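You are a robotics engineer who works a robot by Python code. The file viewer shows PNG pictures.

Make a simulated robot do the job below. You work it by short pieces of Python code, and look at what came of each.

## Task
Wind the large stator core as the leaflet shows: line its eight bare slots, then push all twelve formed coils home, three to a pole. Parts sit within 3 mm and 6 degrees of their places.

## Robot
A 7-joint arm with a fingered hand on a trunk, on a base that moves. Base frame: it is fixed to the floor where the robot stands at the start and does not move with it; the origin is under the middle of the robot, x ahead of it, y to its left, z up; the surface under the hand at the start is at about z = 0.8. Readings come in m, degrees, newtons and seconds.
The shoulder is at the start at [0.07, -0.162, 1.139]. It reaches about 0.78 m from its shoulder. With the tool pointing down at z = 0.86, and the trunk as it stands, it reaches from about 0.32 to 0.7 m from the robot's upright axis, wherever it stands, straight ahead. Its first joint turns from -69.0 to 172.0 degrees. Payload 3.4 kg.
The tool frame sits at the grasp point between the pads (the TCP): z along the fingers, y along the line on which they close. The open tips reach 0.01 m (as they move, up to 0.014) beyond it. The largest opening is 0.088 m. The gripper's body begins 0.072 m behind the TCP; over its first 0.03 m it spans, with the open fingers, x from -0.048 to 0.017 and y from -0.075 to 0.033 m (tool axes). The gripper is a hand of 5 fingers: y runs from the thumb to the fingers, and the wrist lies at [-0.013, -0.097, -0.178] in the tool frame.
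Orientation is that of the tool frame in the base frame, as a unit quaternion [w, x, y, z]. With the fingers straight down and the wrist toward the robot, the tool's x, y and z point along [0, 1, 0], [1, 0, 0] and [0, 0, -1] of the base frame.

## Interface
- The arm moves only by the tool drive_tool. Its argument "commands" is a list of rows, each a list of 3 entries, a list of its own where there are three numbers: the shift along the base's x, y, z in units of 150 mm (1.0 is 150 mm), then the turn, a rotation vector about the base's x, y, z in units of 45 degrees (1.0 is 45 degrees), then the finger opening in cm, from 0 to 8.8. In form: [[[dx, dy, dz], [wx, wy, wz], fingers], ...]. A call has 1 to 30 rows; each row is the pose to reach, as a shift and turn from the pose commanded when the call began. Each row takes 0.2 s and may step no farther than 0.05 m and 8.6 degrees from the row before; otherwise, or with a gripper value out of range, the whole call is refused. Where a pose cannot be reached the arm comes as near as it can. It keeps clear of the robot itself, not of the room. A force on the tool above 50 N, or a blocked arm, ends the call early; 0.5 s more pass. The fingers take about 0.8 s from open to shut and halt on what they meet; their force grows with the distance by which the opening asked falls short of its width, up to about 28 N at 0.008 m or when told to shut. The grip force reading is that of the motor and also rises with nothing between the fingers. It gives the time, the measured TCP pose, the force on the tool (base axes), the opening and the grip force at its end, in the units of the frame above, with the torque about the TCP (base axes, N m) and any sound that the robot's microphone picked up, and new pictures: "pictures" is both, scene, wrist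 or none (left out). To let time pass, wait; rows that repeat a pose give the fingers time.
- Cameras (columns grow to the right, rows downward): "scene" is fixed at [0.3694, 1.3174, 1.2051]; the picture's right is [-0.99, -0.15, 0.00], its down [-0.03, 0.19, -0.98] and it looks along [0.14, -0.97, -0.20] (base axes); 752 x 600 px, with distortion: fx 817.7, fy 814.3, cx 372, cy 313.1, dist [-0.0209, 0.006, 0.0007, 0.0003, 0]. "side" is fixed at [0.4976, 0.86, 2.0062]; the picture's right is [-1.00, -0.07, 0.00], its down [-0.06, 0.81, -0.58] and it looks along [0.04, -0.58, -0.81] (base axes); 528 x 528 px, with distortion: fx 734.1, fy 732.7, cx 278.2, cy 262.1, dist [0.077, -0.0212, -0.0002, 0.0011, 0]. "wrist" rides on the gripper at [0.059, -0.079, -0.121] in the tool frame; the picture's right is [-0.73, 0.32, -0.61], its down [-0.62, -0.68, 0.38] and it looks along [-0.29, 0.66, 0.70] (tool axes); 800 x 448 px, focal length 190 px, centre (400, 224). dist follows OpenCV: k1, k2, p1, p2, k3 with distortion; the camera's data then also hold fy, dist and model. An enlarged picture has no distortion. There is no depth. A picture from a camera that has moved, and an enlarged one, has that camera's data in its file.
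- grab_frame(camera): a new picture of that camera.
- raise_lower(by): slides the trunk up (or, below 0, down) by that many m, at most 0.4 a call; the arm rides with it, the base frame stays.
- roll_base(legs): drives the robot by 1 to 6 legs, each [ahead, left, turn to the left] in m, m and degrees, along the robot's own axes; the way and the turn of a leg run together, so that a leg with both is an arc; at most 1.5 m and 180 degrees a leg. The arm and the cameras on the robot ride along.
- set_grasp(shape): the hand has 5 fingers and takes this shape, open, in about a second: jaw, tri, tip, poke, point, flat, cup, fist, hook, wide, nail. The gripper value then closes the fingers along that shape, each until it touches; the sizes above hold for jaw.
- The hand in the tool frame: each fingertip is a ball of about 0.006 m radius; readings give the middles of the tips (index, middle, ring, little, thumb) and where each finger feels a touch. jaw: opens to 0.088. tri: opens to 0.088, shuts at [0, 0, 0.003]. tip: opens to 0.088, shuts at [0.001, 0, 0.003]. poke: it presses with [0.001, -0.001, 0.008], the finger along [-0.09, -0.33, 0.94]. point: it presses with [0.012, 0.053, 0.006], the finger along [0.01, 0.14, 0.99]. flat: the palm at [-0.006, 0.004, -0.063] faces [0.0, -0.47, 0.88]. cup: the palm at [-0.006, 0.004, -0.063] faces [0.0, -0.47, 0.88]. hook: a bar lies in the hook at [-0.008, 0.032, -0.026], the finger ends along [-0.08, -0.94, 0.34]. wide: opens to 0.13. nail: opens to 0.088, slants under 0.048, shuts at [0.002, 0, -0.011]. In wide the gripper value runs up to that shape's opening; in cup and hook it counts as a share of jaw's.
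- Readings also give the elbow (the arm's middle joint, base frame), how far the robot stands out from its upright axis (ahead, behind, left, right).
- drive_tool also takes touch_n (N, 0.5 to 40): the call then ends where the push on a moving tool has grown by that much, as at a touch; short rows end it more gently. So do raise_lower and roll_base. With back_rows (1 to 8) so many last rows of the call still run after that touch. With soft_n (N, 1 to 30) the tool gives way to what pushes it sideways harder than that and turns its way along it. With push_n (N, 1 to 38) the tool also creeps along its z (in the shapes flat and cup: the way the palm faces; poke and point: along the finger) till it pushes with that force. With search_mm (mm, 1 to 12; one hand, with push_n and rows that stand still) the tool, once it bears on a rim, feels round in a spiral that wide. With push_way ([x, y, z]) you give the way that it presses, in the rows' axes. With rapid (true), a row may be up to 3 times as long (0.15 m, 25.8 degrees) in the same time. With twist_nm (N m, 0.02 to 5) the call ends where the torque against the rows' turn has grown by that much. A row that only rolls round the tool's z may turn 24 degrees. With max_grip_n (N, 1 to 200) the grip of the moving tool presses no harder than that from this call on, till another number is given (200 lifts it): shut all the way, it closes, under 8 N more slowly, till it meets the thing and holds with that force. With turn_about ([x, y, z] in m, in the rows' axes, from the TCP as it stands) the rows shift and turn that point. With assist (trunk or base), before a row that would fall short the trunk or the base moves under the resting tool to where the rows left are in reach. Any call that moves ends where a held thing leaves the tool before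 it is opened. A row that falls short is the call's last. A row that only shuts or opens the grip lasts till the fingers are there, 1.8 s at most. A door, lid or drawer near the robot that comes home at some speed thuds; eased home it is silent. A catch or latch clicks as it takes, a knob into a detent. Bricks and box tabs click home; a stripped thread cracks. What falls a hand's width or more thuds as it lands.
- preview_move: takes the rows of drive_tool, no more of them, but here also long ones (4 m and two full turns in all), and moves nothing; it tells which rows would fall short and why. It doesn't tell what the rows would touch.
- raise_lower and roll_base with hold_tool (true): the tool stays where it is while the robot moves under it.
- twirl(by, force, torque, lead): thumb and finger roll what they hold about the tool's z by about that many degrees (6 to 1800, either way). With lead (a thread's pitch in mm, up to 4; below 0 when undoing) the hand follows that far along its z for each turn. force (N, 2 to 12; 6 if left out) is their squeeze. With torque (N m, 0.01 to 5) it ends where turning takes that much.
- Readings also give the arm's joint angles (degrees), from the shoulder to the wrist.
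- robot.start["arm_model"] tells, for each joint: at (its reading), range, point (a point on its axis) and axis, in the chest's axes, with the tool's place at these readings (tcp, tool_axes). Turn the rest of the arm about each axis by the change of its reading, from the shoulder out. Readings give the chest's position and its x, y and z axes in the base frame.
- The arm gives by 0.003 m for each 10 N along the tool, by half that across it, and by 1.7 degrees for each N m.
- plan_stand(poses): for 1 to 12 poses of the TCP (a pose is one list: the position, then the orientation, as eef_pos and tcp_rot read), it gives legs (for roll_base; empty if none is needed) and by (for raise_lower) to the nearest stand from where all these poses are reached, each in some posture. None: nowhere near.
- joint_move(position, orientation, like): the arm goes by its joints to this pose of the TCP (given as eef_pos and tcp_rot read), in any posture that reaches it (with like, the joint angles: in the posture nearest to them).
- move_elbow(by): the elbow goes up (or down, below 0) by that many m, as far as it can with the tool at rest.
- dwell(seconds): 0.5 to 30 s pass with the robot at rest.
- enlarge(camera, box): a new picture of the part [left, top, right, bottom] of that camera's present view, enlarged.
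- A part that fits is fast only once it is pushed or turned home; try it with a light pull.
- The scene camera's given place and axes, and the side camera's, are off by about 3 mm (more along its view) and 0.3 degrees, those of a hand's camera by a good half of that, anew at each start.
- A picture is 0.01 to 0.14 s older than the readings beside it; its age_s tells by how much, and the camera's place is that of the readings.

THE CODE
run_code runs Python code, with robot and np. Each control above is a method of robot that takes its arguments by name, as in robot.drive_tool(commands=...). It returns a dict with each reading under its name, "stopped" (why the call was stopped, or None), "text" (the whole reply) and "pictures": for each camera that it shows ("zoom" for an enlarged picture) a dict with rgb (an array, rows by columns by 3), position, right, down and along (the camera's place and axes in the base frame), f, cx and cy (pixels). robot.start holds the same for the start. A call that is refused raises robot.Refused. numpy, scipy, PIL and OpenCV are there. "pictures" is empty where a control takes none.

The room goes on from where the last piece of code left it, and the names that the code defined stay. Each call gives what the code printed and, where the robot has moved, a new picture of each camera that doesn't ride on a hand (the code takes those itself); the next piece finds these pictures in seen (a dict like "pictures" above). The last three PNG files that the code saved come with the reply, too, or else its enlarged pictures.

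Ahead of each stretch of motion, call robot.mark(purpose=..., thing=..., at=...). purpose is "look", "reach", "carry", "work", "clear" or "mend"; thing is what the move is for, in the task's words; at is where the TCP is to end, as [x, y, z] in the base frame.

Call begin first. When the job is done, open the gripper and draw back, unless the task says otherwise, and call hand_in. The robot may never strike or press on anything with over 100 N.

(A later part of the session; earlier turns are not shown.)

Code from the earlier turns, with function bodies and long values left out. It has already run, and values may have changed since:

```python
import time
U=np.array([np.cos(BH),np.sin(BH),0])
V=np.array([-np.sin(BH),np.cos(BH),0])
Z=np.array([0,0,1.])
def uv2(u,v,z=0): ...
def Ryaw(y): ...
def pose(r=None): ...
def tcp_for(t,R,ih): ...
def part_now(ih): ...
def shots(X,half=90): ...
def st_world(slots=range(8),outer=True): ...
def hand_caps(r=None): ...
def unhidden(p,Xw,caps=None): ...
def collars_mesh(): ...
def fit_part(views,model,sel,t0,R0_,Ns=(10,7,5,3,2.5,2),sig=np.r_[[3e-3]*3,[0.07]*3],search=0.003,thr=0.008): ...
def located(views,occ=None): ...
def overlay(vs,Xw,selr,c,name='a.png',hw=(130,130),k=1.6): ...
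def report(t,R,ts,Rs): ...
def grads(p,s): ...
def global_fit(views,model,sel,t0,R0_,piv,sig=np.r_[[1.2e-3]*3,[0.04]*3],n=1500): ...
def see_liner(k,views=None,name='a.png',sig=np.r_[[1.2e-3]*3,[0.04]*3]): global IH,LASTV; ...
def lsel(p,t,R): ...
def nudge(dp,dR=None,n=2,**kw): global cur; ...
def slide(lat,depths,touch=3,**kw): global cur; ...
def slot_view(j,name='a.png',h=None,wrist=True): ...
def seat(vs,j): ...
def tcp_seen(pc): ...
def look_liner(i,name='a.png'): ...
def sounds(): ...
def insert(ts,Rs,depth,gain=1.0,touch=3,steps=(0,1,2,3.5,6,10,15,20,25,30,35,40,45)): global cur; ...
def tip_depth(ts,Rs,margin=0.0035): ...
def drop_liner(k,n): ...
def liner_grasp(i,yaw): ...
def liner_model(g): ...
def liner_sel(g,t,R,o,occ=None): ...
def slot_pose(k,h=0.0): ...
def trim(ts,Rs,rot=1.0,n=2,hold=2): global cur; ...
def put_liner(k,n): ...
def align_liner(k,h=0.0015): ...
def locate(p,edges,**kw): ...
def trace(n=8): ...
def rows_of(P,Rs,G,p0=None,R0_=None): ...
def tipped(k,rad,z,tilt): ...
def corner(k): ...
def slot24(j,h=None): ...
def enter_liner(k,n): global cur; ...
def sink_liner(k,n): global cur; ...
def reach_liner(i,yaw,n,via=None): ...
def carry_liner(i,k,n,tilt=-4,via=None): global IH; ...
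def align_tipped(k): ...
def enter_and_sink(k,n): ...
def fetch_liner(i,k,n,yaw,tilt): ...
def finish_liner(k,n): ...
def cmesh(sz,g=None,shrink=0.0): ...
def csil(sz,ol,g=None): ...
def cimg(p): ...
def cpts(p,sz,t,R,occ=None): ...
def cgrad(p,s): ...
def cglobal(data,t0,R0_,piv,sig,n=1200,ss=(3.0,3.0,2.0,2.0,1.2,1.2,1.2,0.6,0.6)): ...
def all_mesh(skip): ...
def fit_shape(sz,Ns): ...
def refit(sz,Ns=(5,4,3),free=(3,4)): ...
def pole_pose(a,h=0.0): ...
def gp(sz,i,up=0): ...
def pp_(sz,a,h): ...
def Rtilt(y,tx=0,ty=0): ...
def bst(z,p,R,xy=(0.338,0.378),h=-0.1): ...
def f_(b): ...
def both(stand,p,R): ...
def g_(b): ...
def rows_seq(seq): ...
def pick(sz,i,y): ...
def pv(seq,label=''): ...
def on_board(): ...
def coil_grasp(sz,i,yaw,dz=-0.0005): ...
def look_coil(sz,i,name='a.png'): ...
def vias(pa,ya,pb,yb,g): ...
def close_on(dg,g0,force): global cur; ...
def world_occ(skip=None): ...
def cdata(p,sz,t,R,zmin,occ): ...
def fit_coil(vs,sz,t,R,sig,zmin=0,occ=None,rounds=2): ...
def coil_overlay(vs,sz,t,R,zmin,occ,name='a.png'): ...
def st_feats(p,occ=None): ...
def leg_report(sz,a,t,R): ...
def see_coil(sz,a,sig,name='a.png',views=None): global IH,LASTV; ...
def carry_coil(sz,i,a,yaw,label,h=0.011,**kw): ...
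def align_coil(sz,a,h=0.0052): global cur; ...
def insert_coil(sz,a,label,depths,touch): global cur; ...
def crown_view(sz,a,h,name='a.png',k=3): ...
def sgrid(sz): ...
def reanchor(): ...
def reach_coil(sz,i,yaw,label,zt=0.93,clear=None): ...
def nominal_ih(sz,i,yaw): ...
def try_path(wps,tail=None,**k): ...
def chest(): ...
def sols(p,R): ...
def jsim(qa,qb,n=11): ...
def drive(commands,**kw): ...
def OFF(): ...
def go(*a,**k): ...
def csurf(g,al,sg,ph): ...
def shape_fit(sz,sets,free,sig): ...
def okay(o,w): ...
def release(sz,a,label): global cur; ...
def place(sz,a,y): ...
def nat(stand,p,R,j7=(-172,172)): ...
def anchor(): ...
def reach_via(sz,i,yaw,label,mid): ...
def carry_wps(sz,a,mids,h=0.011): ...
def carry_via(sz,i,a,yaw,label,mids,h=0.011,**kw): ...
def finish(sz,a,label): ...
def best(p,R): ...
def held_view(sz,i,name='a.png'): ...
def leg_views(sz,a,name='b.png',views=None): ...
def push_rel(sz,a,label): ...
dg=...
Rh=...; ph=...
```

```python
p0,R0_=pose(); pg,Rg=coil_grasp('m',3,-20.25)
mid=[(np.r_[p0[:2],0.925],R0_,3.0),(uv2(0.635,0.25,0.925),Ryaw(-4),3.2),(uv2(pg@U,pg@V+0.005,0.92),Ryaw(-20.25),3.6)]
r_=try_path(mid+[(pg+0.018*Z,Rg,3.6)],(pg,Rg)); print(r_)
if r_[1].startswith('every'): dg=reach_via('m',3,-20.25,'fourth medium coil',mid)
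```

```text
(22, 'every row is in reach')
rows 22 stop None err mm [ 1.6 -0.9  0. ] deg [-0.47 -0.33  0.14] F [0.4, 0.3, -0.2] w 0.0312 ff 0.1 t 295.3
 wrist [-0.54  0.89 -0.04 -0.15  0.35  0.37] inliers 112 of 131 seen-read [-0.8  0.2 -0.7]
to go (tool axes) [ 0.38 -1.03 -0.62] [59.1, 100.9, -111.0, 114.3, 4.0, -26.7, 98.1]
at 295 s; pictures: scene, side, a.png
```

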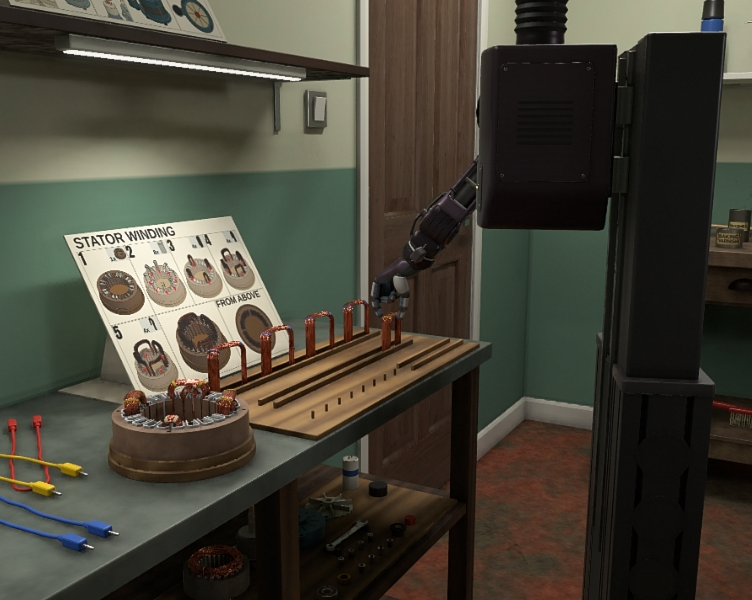

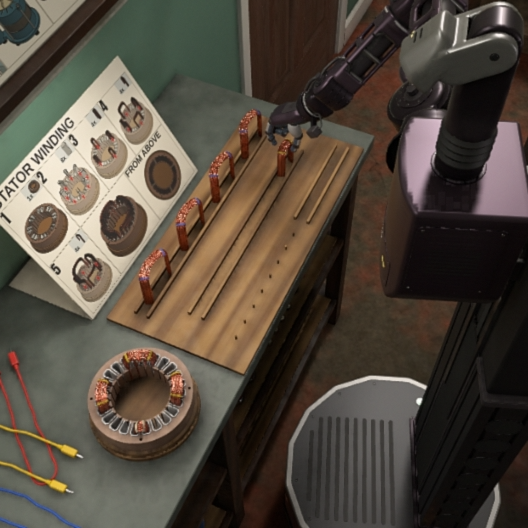

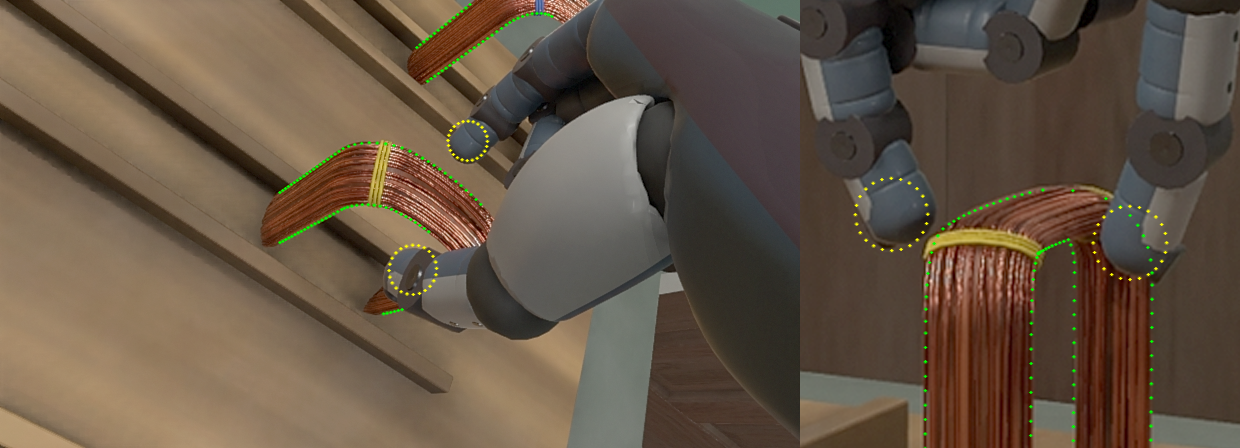

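```python
dg[2]*=0.4
close_on(dg,2.6,9); IH=nominal_ih('m',3,-20.25); time.sleep(0.4); held_view('m',3)
for mids in ([(0.63,0.25,25)],[(0.64,0.22,15)]):
    wps,ph,Rh=carry_wps('m',101,mids); print(mids,try_path(wps,(ph,Rh)))
print(ph@U,ph@V,best(ph,Rh),chest()[0])
```

```text
grip w 0.0152 ff 9.8 F [0.1, 0.4, 0.7] [[0.0006, 0.0132, 0.003], [0.0001, -0.0119, 0.0022]] [[0.0008, 0.01, 0.0025], None, None, None, [0.0, -0.0082, 0.0021]]
[(0.63, 0.25, 25)] (24, 'every row is in reach')
[(0.64, 0.22, 15)] (24, 'every row is in reach')
0.5777637076281237 0.6331102634126686 [(18.9, [73, -4, -88, 54, 103, -57, -52]), (18.9, [73, -4, -88, 54, -77, 57, 128])] [0.2712 0.2064 1.252 ]
at 297 s; pictures: scene, side, a.png
```

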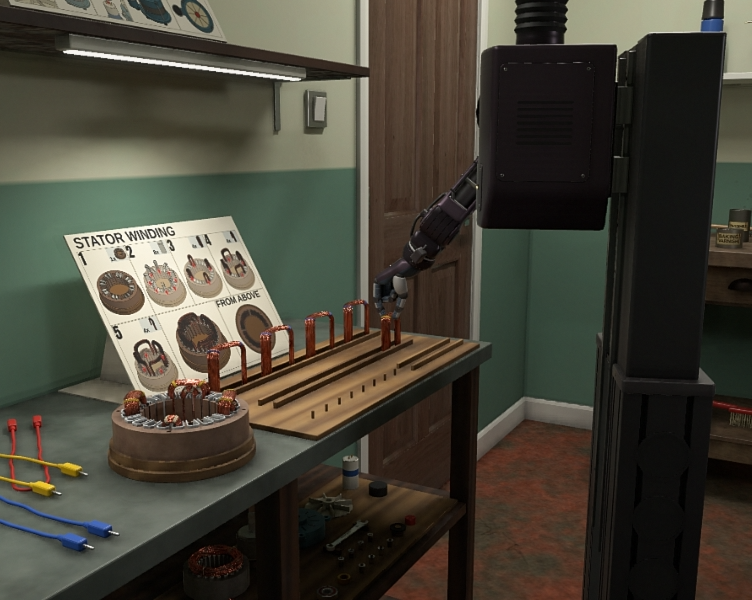

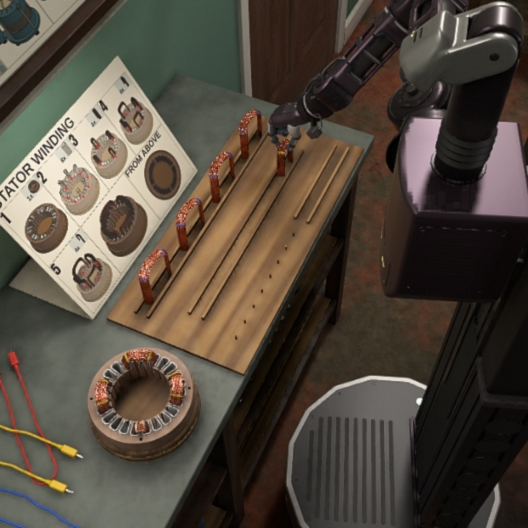

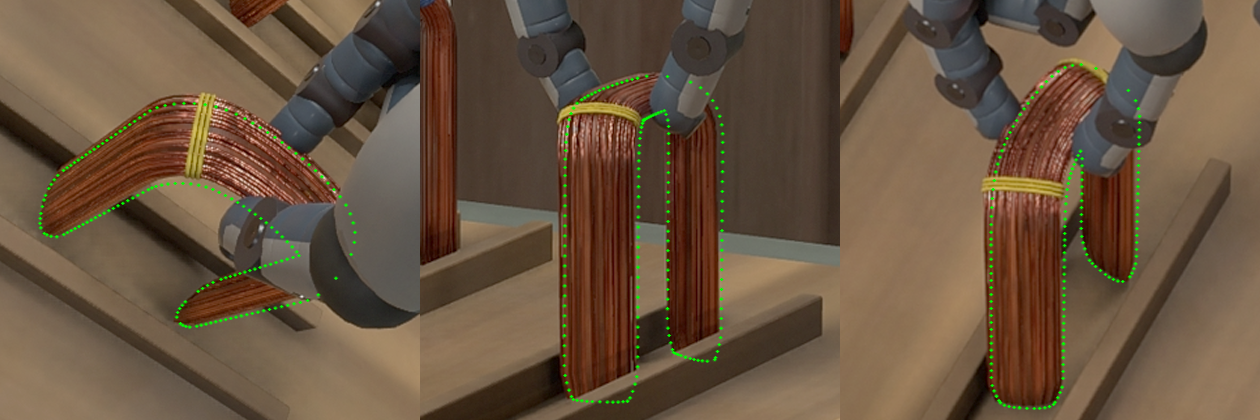

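```python
carry_via('m',3,101,101,'fourth medium coil',[(0.635,0.24,22)])
o,w=see_coil('m',101,np.r_[[1.5e-3]*3,0.05,0.05,0.1])
```

```text
rows 27 stop None err mm [-0.2 -0.3 -1.1] deg [0.09 0.24 0.12] F [0.0, 1.1, -1.4] w 0.0143 ff 8.8 t 303.4
[70.8, -3.7, -84.6, 55.1, 98.7, -58.4, -51.0] [[0.0006, 0.0132, 0.003], [-0.0068, -0.0018, -0.0488], [0.0001, -0.0119, 0.0022]]
 wrist [ 0.18 -1.27 -0.6  -0.01 -0.19 -0.41] 0.07 0.91 107 in tool [  58.9  -80.4 -123.4]
  scene [0.01 0.12] 0.1 0.93
  side [0.01 0.05] 0.06 0.96
 fit [('wrist', 91, 108), ('scene', 104, 147), ('side', 50, 73)] crown moved [-0.9  2.1  1. ] [-1.8 -0.1 -0.8] sd [0.06 0.07 0.05] [0.11 0.07 0.13]
 legs (radial,across,z) mm [[-0.77, 1.17, 10.8], [0.86, 1.13, 11.19]] | about radial 0.47, across 1.63, turn -0.72
at 303 s; pictures: scene, side, a.png
```

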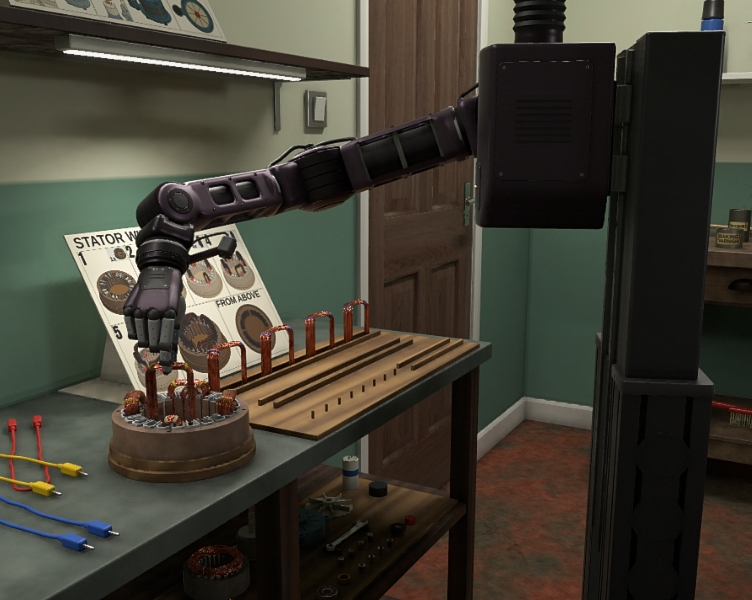

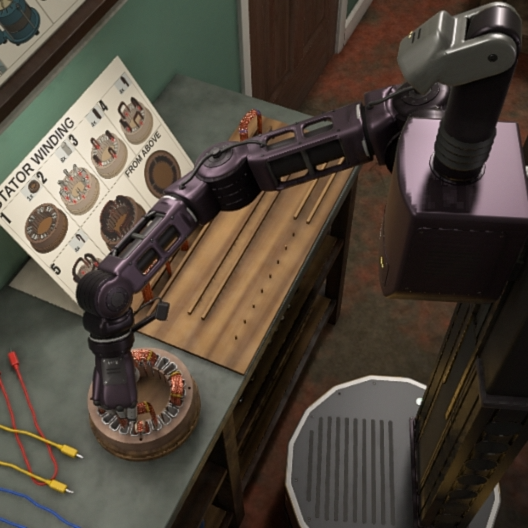

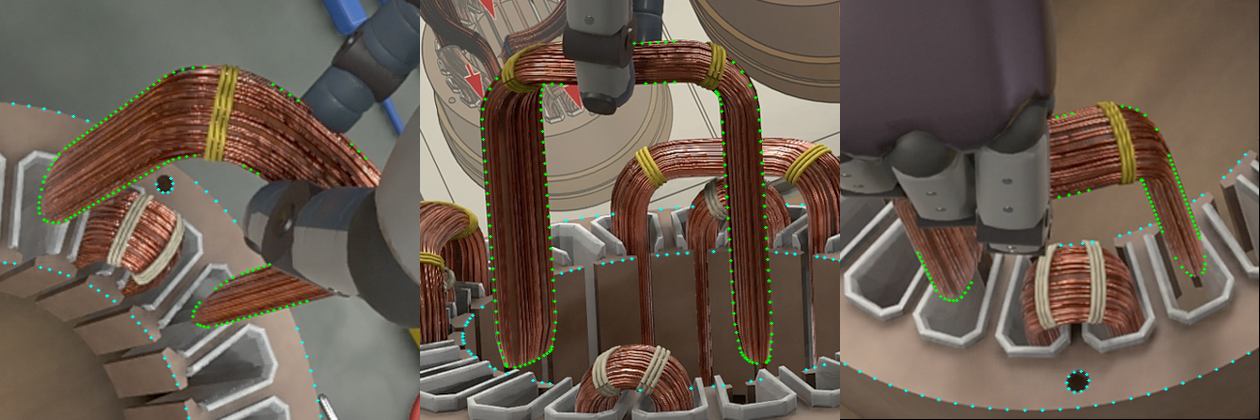

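```python
finish('m',101,'fourth medium coil')
```

```text
align F [0.7, -0.2, 0.3] None 0.0143 304.6 [69.5, -3.0, -83.6, 54.9, 99.2, -57.7, -53.8]
 wrist [-0.38 -1.25 -0.99  0.1  -0.14 -0.46] 0.06 0.94 108 in tool [  59.4  -80.8 -123.3]
  scene [0.03 0.01] 0.09 0.94
  side [0.02 0.05] 0.06 0.97
 fit [('wrist', 96, 110), ('scene', 110, 147), ('side', 65, 78)] crown moved [-0.5 -0.6  0.1] [ 0.1 -0.4 -0.1] sd [0.06 0.07 0.05] [0.11 0.07 0.13]
 legs (radial,across,z) mm [[0.1, 0.17, 5.07], [0.28, 0.01, 4.81]] | about radial -0.30, across 0.04, turn -0.12
insert: legs at about -47.8 F [-0.3, 0.4, 1.9] | None w 0.0143 t 308.1 []
h -0.047763515711902294
open [0.6, 0.2, -0.3] 0.0294 [] None
 wrist [-0.99 -1.61  0.2  -0.41  0.13 -0.23] 0.09 0.78 32 in tool [  59.8  -80.  -122.3]
  scene [0.03 0.03] 0.1 0.93
  side [0.01 0.04] 0.06 0.94
at 310 s; pictures: scene, side, a.png, b.png
```

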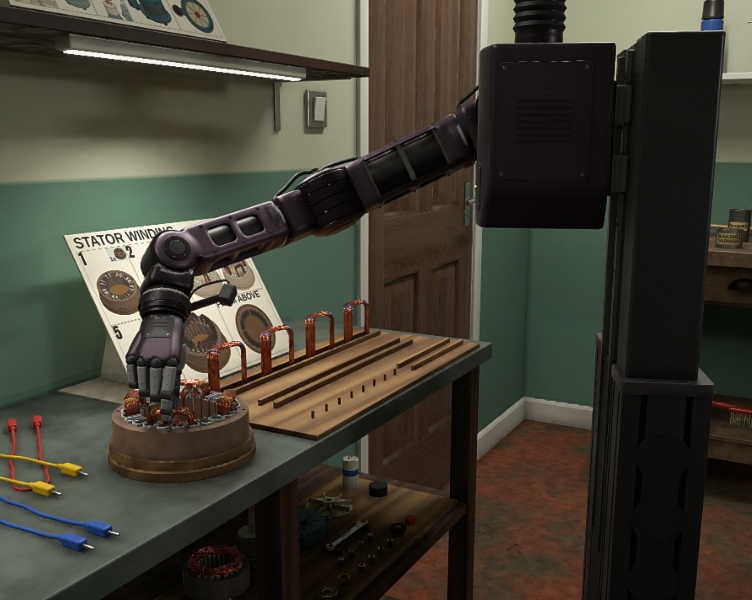

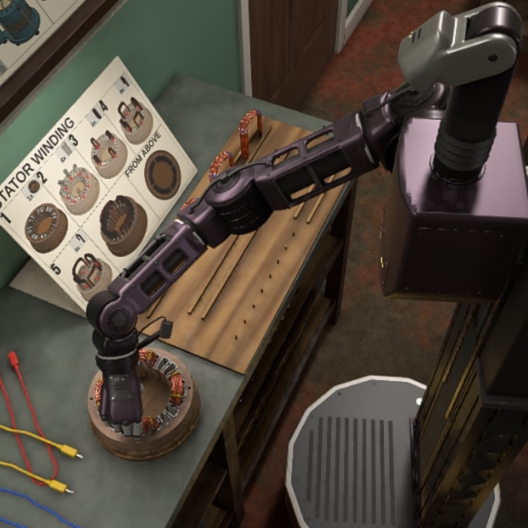

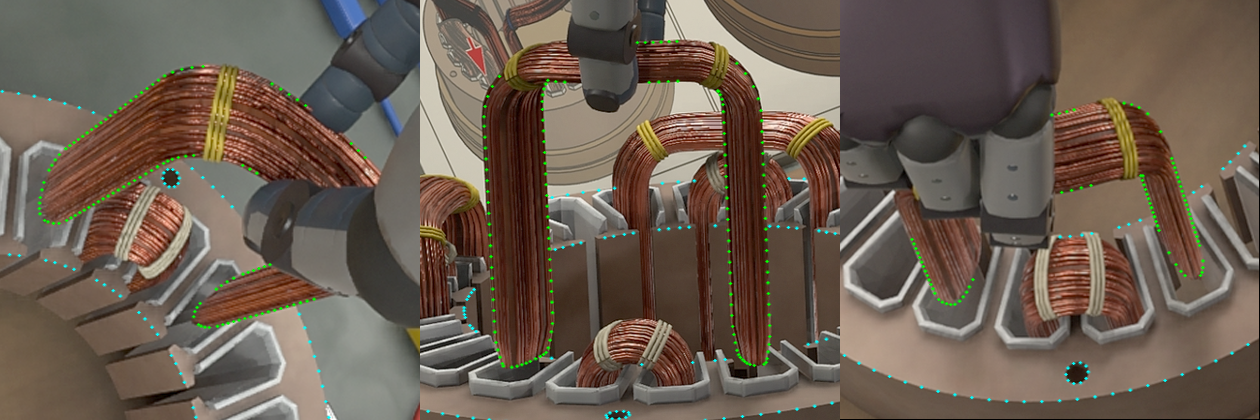

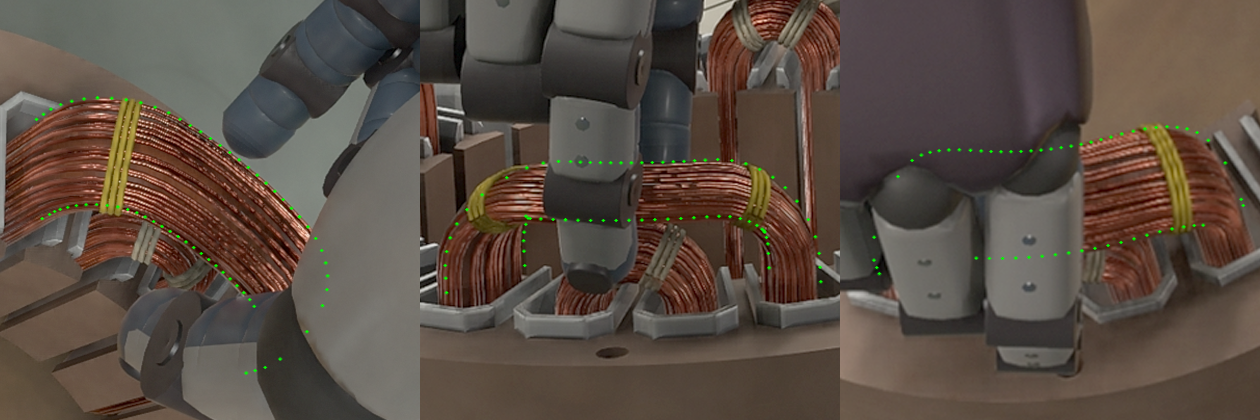

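```python
print(chest()[0])
for i in range(4):
    for y in (-20.25,159.75):
        pg,Rg=coil_grasp('L',i,y); print('L',i,y,best(pg,Rg)[0],'| up',best(pg+0.10*Z,Rg)[0])
for i in (0,1):
  for tx in (-20,-12,12,20):
    pg,Rg=coil_grasp('L',i,159.75); Rg=Rtilt(159.75,tx); w=pg+Rg@np.array([-0.013,-0.097,-0.178]); print('tilt',i,tx,'wrist u %.3f z %.3f'%(w@U,w[2]),best(pg,Rg)[0],best(pg+0.1*Z,Rg)[0])
```

```text
[0.2729 0.2093 1.2531]
L 0 -20.25 (17.8, [90, 29, -129, 100, 39, -62, 118]) | up (15.1, [105, 33, -128, 110, 51, -66, 113])
L 0 159.75 None | up None
L 1 -20.25 (23.2, [85, 57, -124, 111, 27, -58, 105]) | up (17.0, [103, 62, -126, 120, 42, -64, 96])
L 1 159.75 None | up None
L 2 -20.25 (36.9, [51, 81, -86, 107, 29, -43, 79]) | up (27.1, [-31, 113, -5, 117, 39, -36, 93])
L 2 159.75 None | up None
L 3 -20.25 (46.5, [-20, 91, -22, 90, 48, -17, 58]) | up (44.3, [27, 103, -58, 100, 70, -26, 40])
L 3 159.75 None | up None
tilt 0 -20 wrist u 0.874 z 1.023 None None
tilt 0 -12 wrist u 0.854 z 1.043 None None
tilt 0 12 wrist u 0.780 z 1.083 (7.8, [88, 13, -137, 49, 143, -73, -142]) (4.3, [104, 15, -143, 61, 150, -76, -140])
tilt 0 20 wrist u 0.752 z 1.089 (15.7, [89, 19, -129, 63, 125, -65, -130]) (11.7, [105, 21, -134, 73, 134, -69, -128])
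tilt 1 -20 wrist u 0.873 z 1.023 None None
tilt 1 -12 wrist u 0.853 z 1.043 None None
tilt 1 12 wrist u 0.779 z 1.083 (10.4, [91, 36, -134, 67, 130, -71, -146]) (4.2, [108, 38, -140, 77, 134, -77, -142])
tilt 1 20 wrist u 0.752 z 1.089 (15.8, [92, 41, -131, 78, 117, -63, -135]) (10.1, [110, 43, -137, 87, 123, -70, -134])
at 310 s; pictures: none, as the robot has not moved
```

```python
p0,R0_=pose(); pg,Rg=coil_grasp('L',3,-20.25)
mid=[(np.r_[p0[:2],0.93],R0_,3.0),(uv2(0.655,0.25,0.935),Ryaw(25),3.2),(uv2(pg@U-0.002,pg@V+0.005,0.93),Ryaw(-20.25),3.6)]
r_=try_path(mid+[(pg+0.018*Z,Rg,3.6)],(pg,Rg)); print(r_)
if r_[1].startswith('every'): dg=reach_via('L',3,-20.25,'first large coil',mid)
```

```text
(24, 'every row is in reach')
rows 24 stop None err mm [ 0.1 -1.2  0.5] deg [ 0.48 -0.09  0.21] F [-0.3, -0.1, 0.3] w 0.0337 ff 0.0 t 315.1
 wrist [-1.08  0.35 -0.33  0.22  0.31 -0.26] inliers 123 of 151 seen-read [-0.6  0.9 -0.6]
to go (tool axes) [ 0.39  0.33 -0.09] [43.8, 90.5, -84.4, 90.3, 50.3, -18.1, 54.7]
at 315 s; pictures: scene, side, a.png
```

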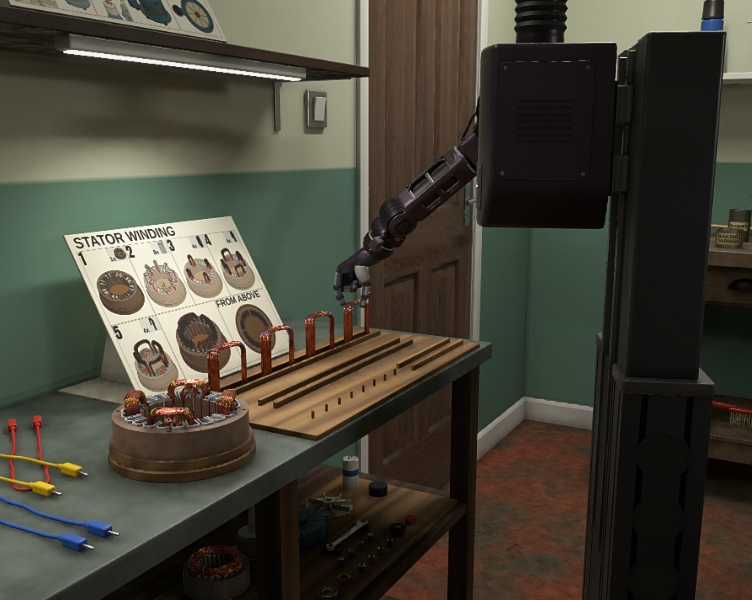

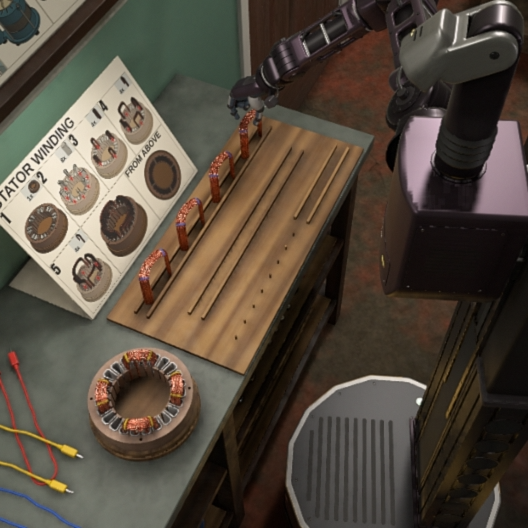

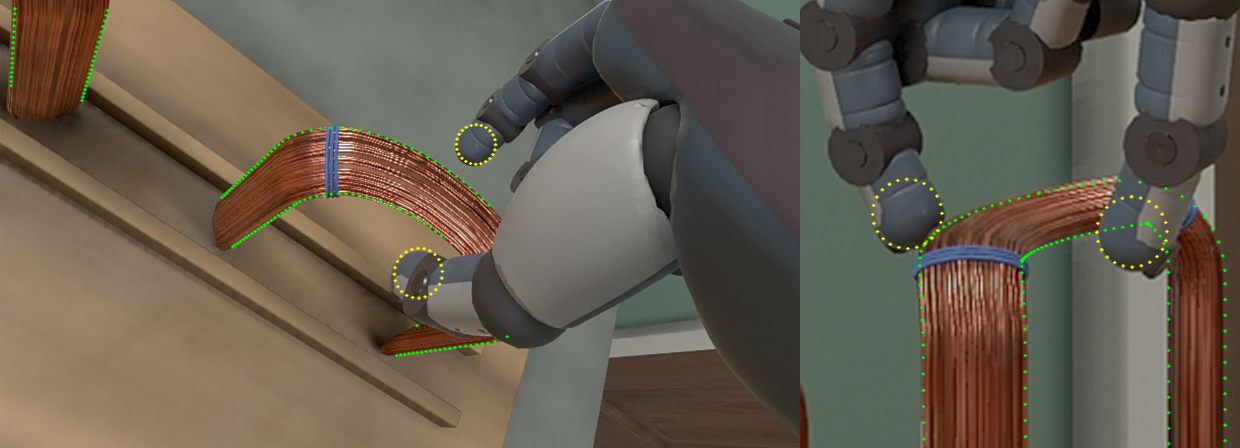

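```python
close_on(dg,2.6,9); IH=nominal_ih('L',3,-20.25); time.sleep(0.4); held_view('L',3)
for mids in ([],[(0.67,0.25,-5)]):
    wps,ph,Rh=carry_wps('L',11,mids); print(mids,try_path(wps,(ph,Rh)))
print(ph@U,ph@V,best(ph,Rh),chest()[0])
```

```text
grip w 0.0126 ff 8.5 F [-0.1, 0.2, 0.7] [[-0.0002, 0.0132, 0.0038], [0.0009, -0.0128, 0.0025]] [[-0.0006, 0.0102, 0.0024], None, None, None, [0.0012, -0.009, 0.0032]]
[] (25, 'every row is in reach')
[(0.67, 0.25, -5)] (25, 'every row is in reach')
0.6662917610975354 0.6099851934856054 [(20.8, [83, -2, -106, 71, 50, -60, 79]), (20.8, [83, -2, -106, 71, -130, 60, -101])] [0.2706 0.2068 1.2537]
at 317 s; pictures: scene, side, a.png
```

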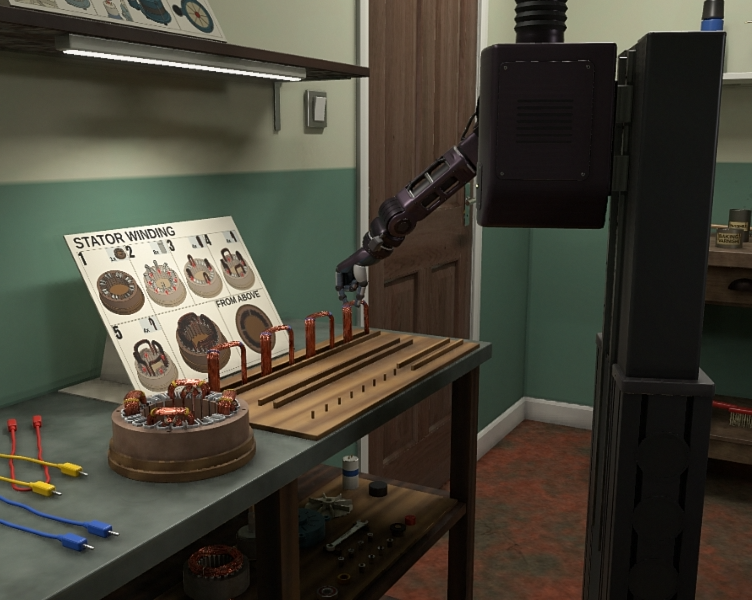

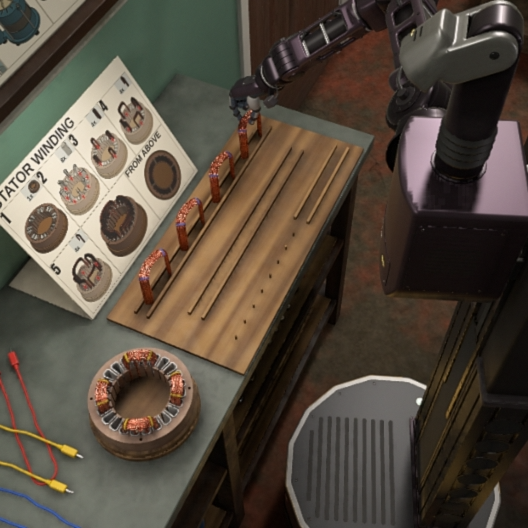

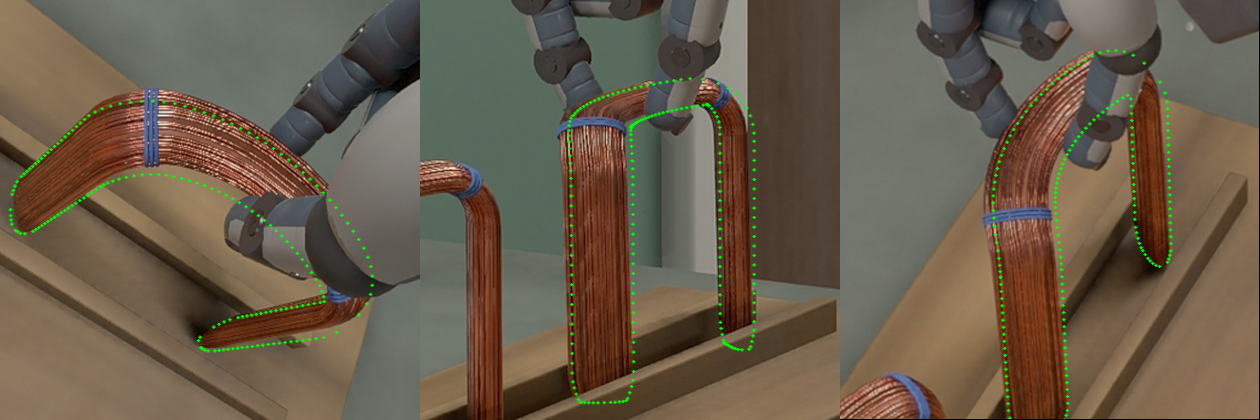

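```python
carry_via('L',3,11,11,'first large coil',[(0.685,0.25,-5)])
o,w=see_coil('L',11,np.r_[[1.5e-3]*3,0.05,0.05,0.1])
```

```text
rows 28 stop None err mm [ 2.  -1.8 -1.2] deg [0.07 0.09 0.01] F [-0.2, 0.4, -0.9] w 0.0135 ff 8.7 t 323.1
[82.6, -0.8, -104.1, 72.1, 49.4, -61.9, 78.3] [[-0.0002, 0.0132, 0.0038], [-0.0072, -0.0021, -0.0488], [-0.0002, -0.0125, 0.002]]
 wrist [ 0.68 -1.   -1.01  0.46 -0.44 -0.36] 0.08 0.92 137 in tool [  58.5  -80.7 -123.9]
  scene [0.04 0.1 ] 0.09 0.83
  side [-0.01  0.05] 0.1 0.88
 fit [('wrist', 108, 134), ('scene', 109, 161), ('side', 80, 116)] crown moved [1.9 0.3 1.4] [-0.4  0.6 -1.9] sd [0.06 0.09 0.07] [0.09 0.07 0.04]
 legs (radial,across,z) mm [[2.18, -0.82, 11.48], [1.79, -3.92, 11.19]] | about radial -0.21, across 0.73, turn -1.91
at 323 s; pictures: scene, side, a.png
```

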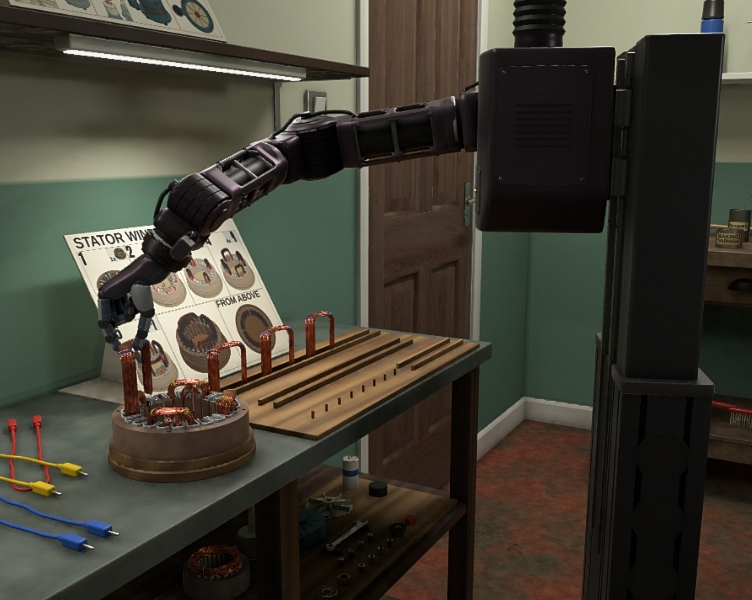

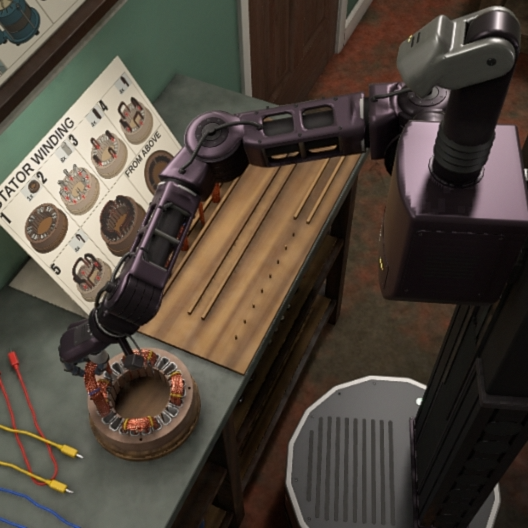

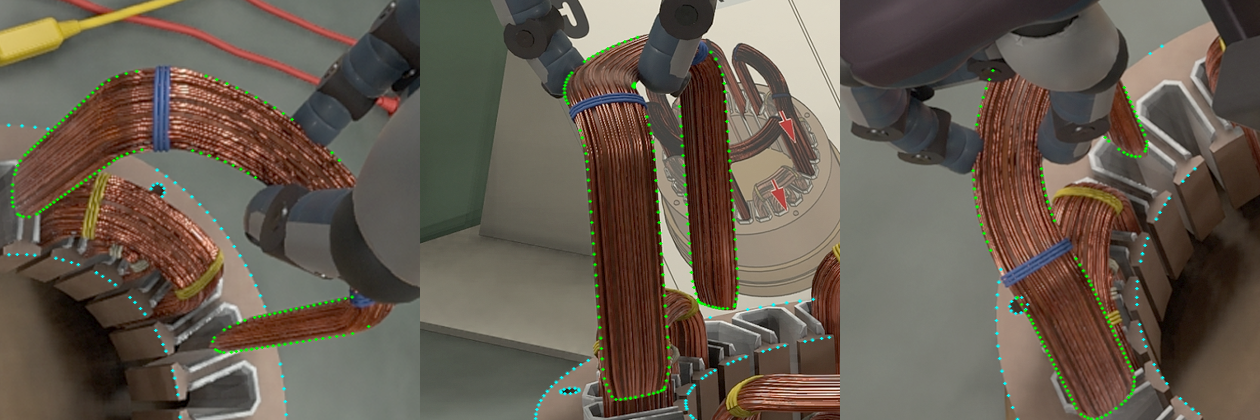

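```python
finish('L',11,'first large coil')
```

```text
align F [-0.6, 0.3, 0.2] None 0.0135 324.3 [81.9, -0.6, -104.6, 73.2, 47.6, -60.9, 78.6]
 wrist [-0.07  0.22 -0.22  0.31 -0.25 -0.24] 0.11 0.95 136 in tool [  58.1  -81.2 -122.4]
  scene [ 0.05 -0.  ] 0.09 0.88
  side [0.04 0.08] 0.13 0.89
 fit [('wrist', 109, 133), ('scene', 118, 161), ('side', 82, 115)] crown moved [-0.4 -0.4 -1.7] [-0.3  0.   0. ] sd [0.06 0.08 0.06] [0.07 0.06 0.04]
 legs (radial,across,z) mm [[-0.92, 0.21, 4.98], [0.13, 0.81, 4.39]] | about radial -0.44, across 0.25, turn -0.16
insert: legs at about -48.9 F [-0.4, 0.1, 0.4] | None w 0.0136 t 327.7 []
h -0.04886923124706222
open [0.2, 0.2, 0.7] 0.0274 [] None
 wrist [ 0.42 -0.53 -0.69 -0.18 -0.11 -0.08] 0.06 0.96 24 in tool [  58.3  -80.9 -123.3]
  scene [0.02 0.07] 0.08 0.89
  side [0.04 0.08] 0.19 0.9
at 329 s; pictures: scene, side, a.png, b.png
```

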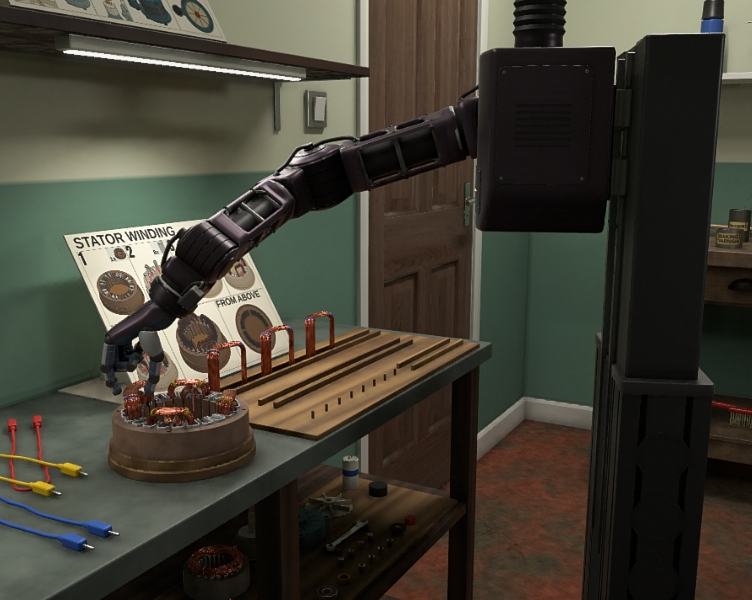

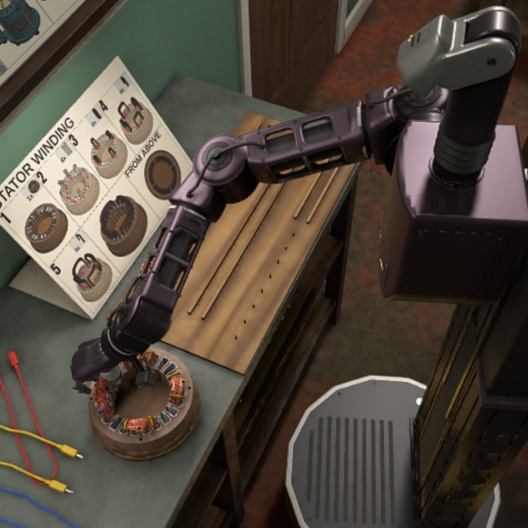

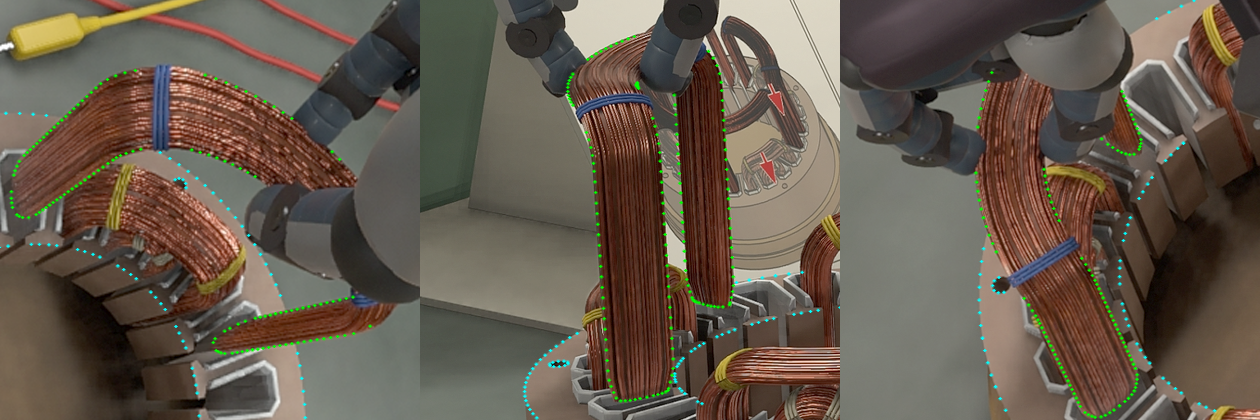

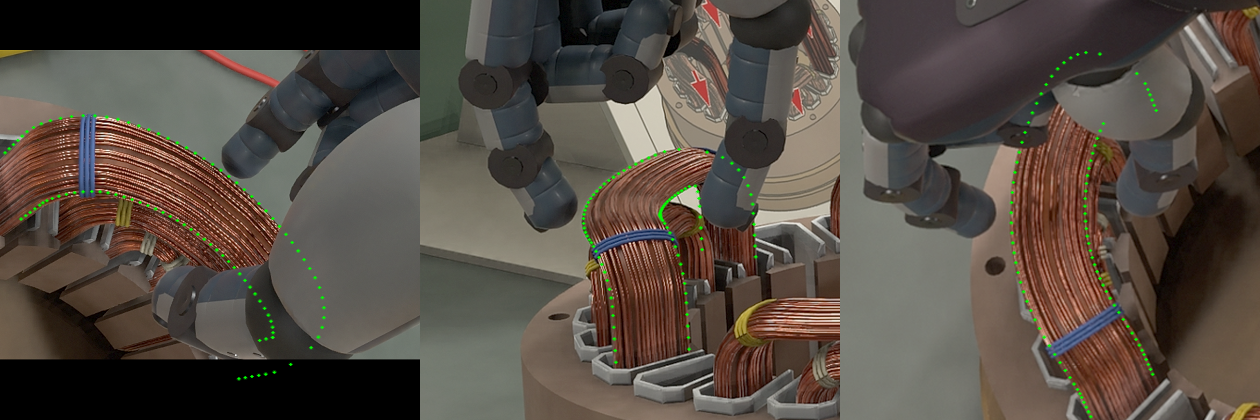

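```python
p0,R0_=pose(); pg,Rg=coil_grasp('L',2,-20.25)
mid=[(np.r_[p0[:2],0.933],R0_,3.0),(uv2(0.69,0.3,0.935),Ryaw(-8),3.2),(uv2(pg@U-0.001,pg@V+0.005,0.93),Ryaw(-20.25),3.6)]
r_=try_path(mid+[(pg+0.018*Z,Rg,3.6)],(pg,Rg)); print(r_)
if r_[1].startswith('every'): dg=reach_via('L',2,-20.25,'second large coil',mid)
```

```text
(19, 'every row is in reach')
rows 20 stop None err mm [-1.1  0.4  0.8] deg [-0.04  0.25  0.46] F [0.7, 0.6, 0.3] w 0.0318 ff 0.1 t 334.0
 wrist [ 0.53 -0.17  0.12  0.49 -0.41 -0.17] inliers 109 of 151 seen-read [ 0.2 -0.5  0.3]
to go (tool axes) [0.38 0.87 1.12] [70.7, 80.4, -107.0, 108.2, 28.6, -42.7, 83.0]
at 334 s; pictures: scene, side, a.png
```

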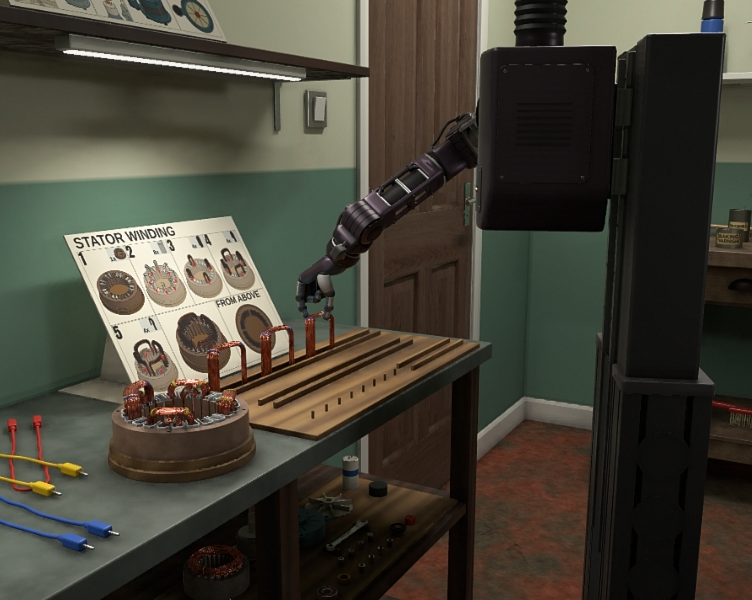

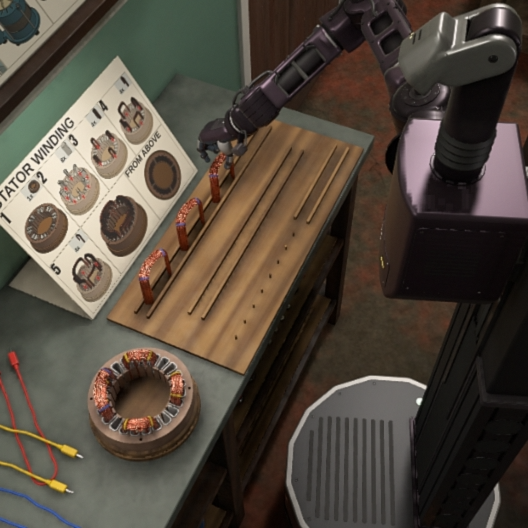

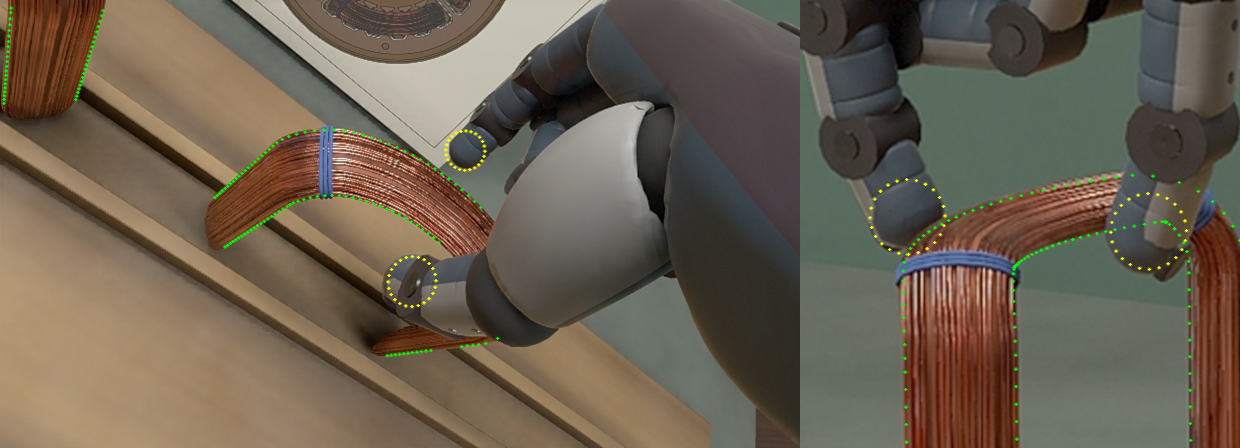

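```python
dg=dg+Ryaw(-20.25)@np.array([0,-0.001,-0.0004])
close_on(dg,2.6,9); IH=nominal_ih('L',2,-20.25); time.sleep(0.4); held_view('L',2)
for mids in ([(0.655,0.32,35)],):
    wps,ph,Rh=carry_wps('L',101,mids); print(mids,try_path(wps,(ph,Rh)))
print(ph@U,ph@V,best(ph,Rh),chest()[0])
```

```text
grip w 0.0172 ff 8.6 F [-1.2, -0.3, -0.5] [[0.0, 0.0118, 0.0036], [-0.0005, -0.0139, 0.0021]] [[0.0002, 0.0097, 0.0027], None, None, None, [0.0013, -0.0092, 0.0019]]
[(0.655, 0.32, 35)] (22, 'every row is in reach')
0.5777648826667258 0.6331105139015498 [(19.5, [76, -4, -92, 56, 107, -55, -51]), (19.5, [76, -4, -92, 56, -73, 55, 129])] [0.2707 0.2071 1.2501]
at 336 s; pictures: scene, side, a.png
```

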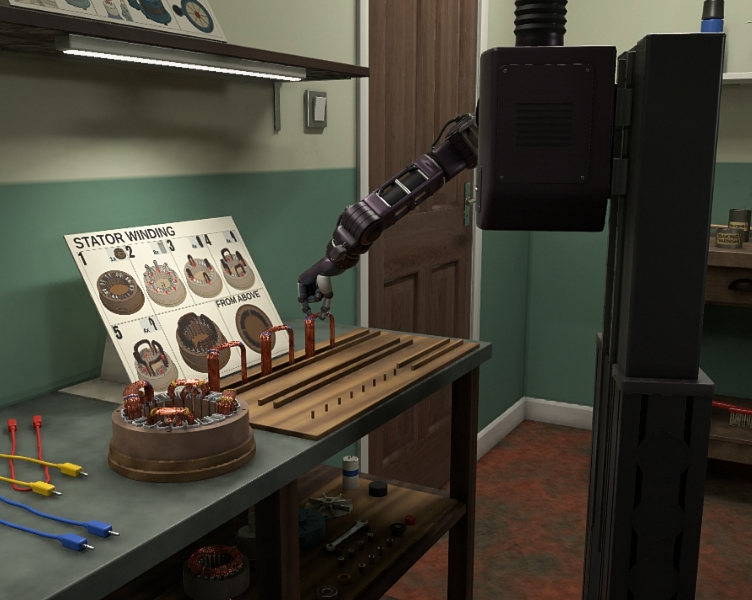

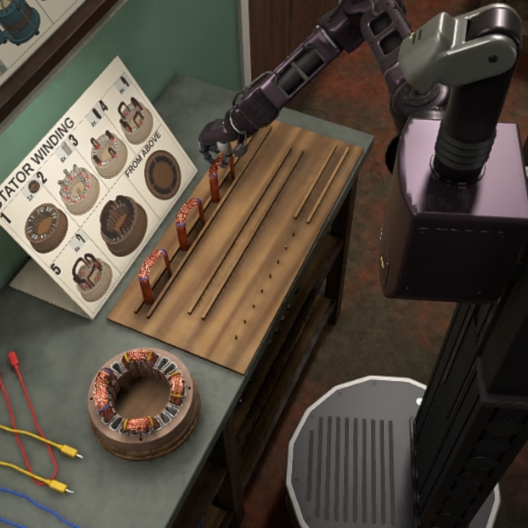

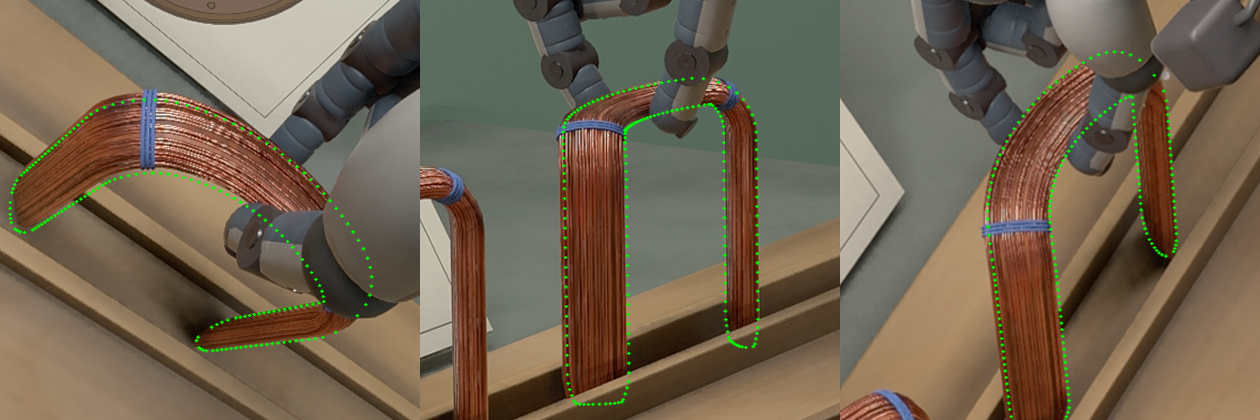

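```python
carry_via('L',2,101,101,'second large coil',[(0.655,0.32,35)])
o,w=see_coil('L',101,np.r_[[1.5e-3]*3,0.05,0.05,0.1])
```

```text
rows 25 stop None err mm [ 0.1  0.  -1.2] deg [ 0.24 -0.09 -0.05] F [-0.2, 0.0, -0.7] w 0.0168 ff 9.1 t 341.5
[75.9, -3.0, -92.9, 57.1, 107.1, -53.5, -50.5] [[0.0, 0.0118, 0.0036], [-0.0065, -0.0025, -0.0498], [-0.0005, -0.0139, 0.0021]]
 wrist [-0.36 -1.6  -0.05 -0.09  0.03 -0.05] 0.1 0.9 125 in tool [  59.4  -80.  -122.8]
  scene [0.01 0.01] 0.09 0.93
  side [-0.08 -0.07] 0.07 0.96
 fit [('wrist', 113, 128), ('scene', 133, 166), ('side', 76, 94)] crown moved [-2.2  1.2  1. ] [ 1.9 -0.8 -2.4] sd [0.05 0.05 0.04] [0.08 0.05 0.08]
 legs (radial,across,z) mm [[1.58, 2.05, 11.28], [4.97, -3.1, 9.6]] | about radial -1.29, across -1.92, turn -2.45
at 342 s; pictures: scene, side, a.png
```

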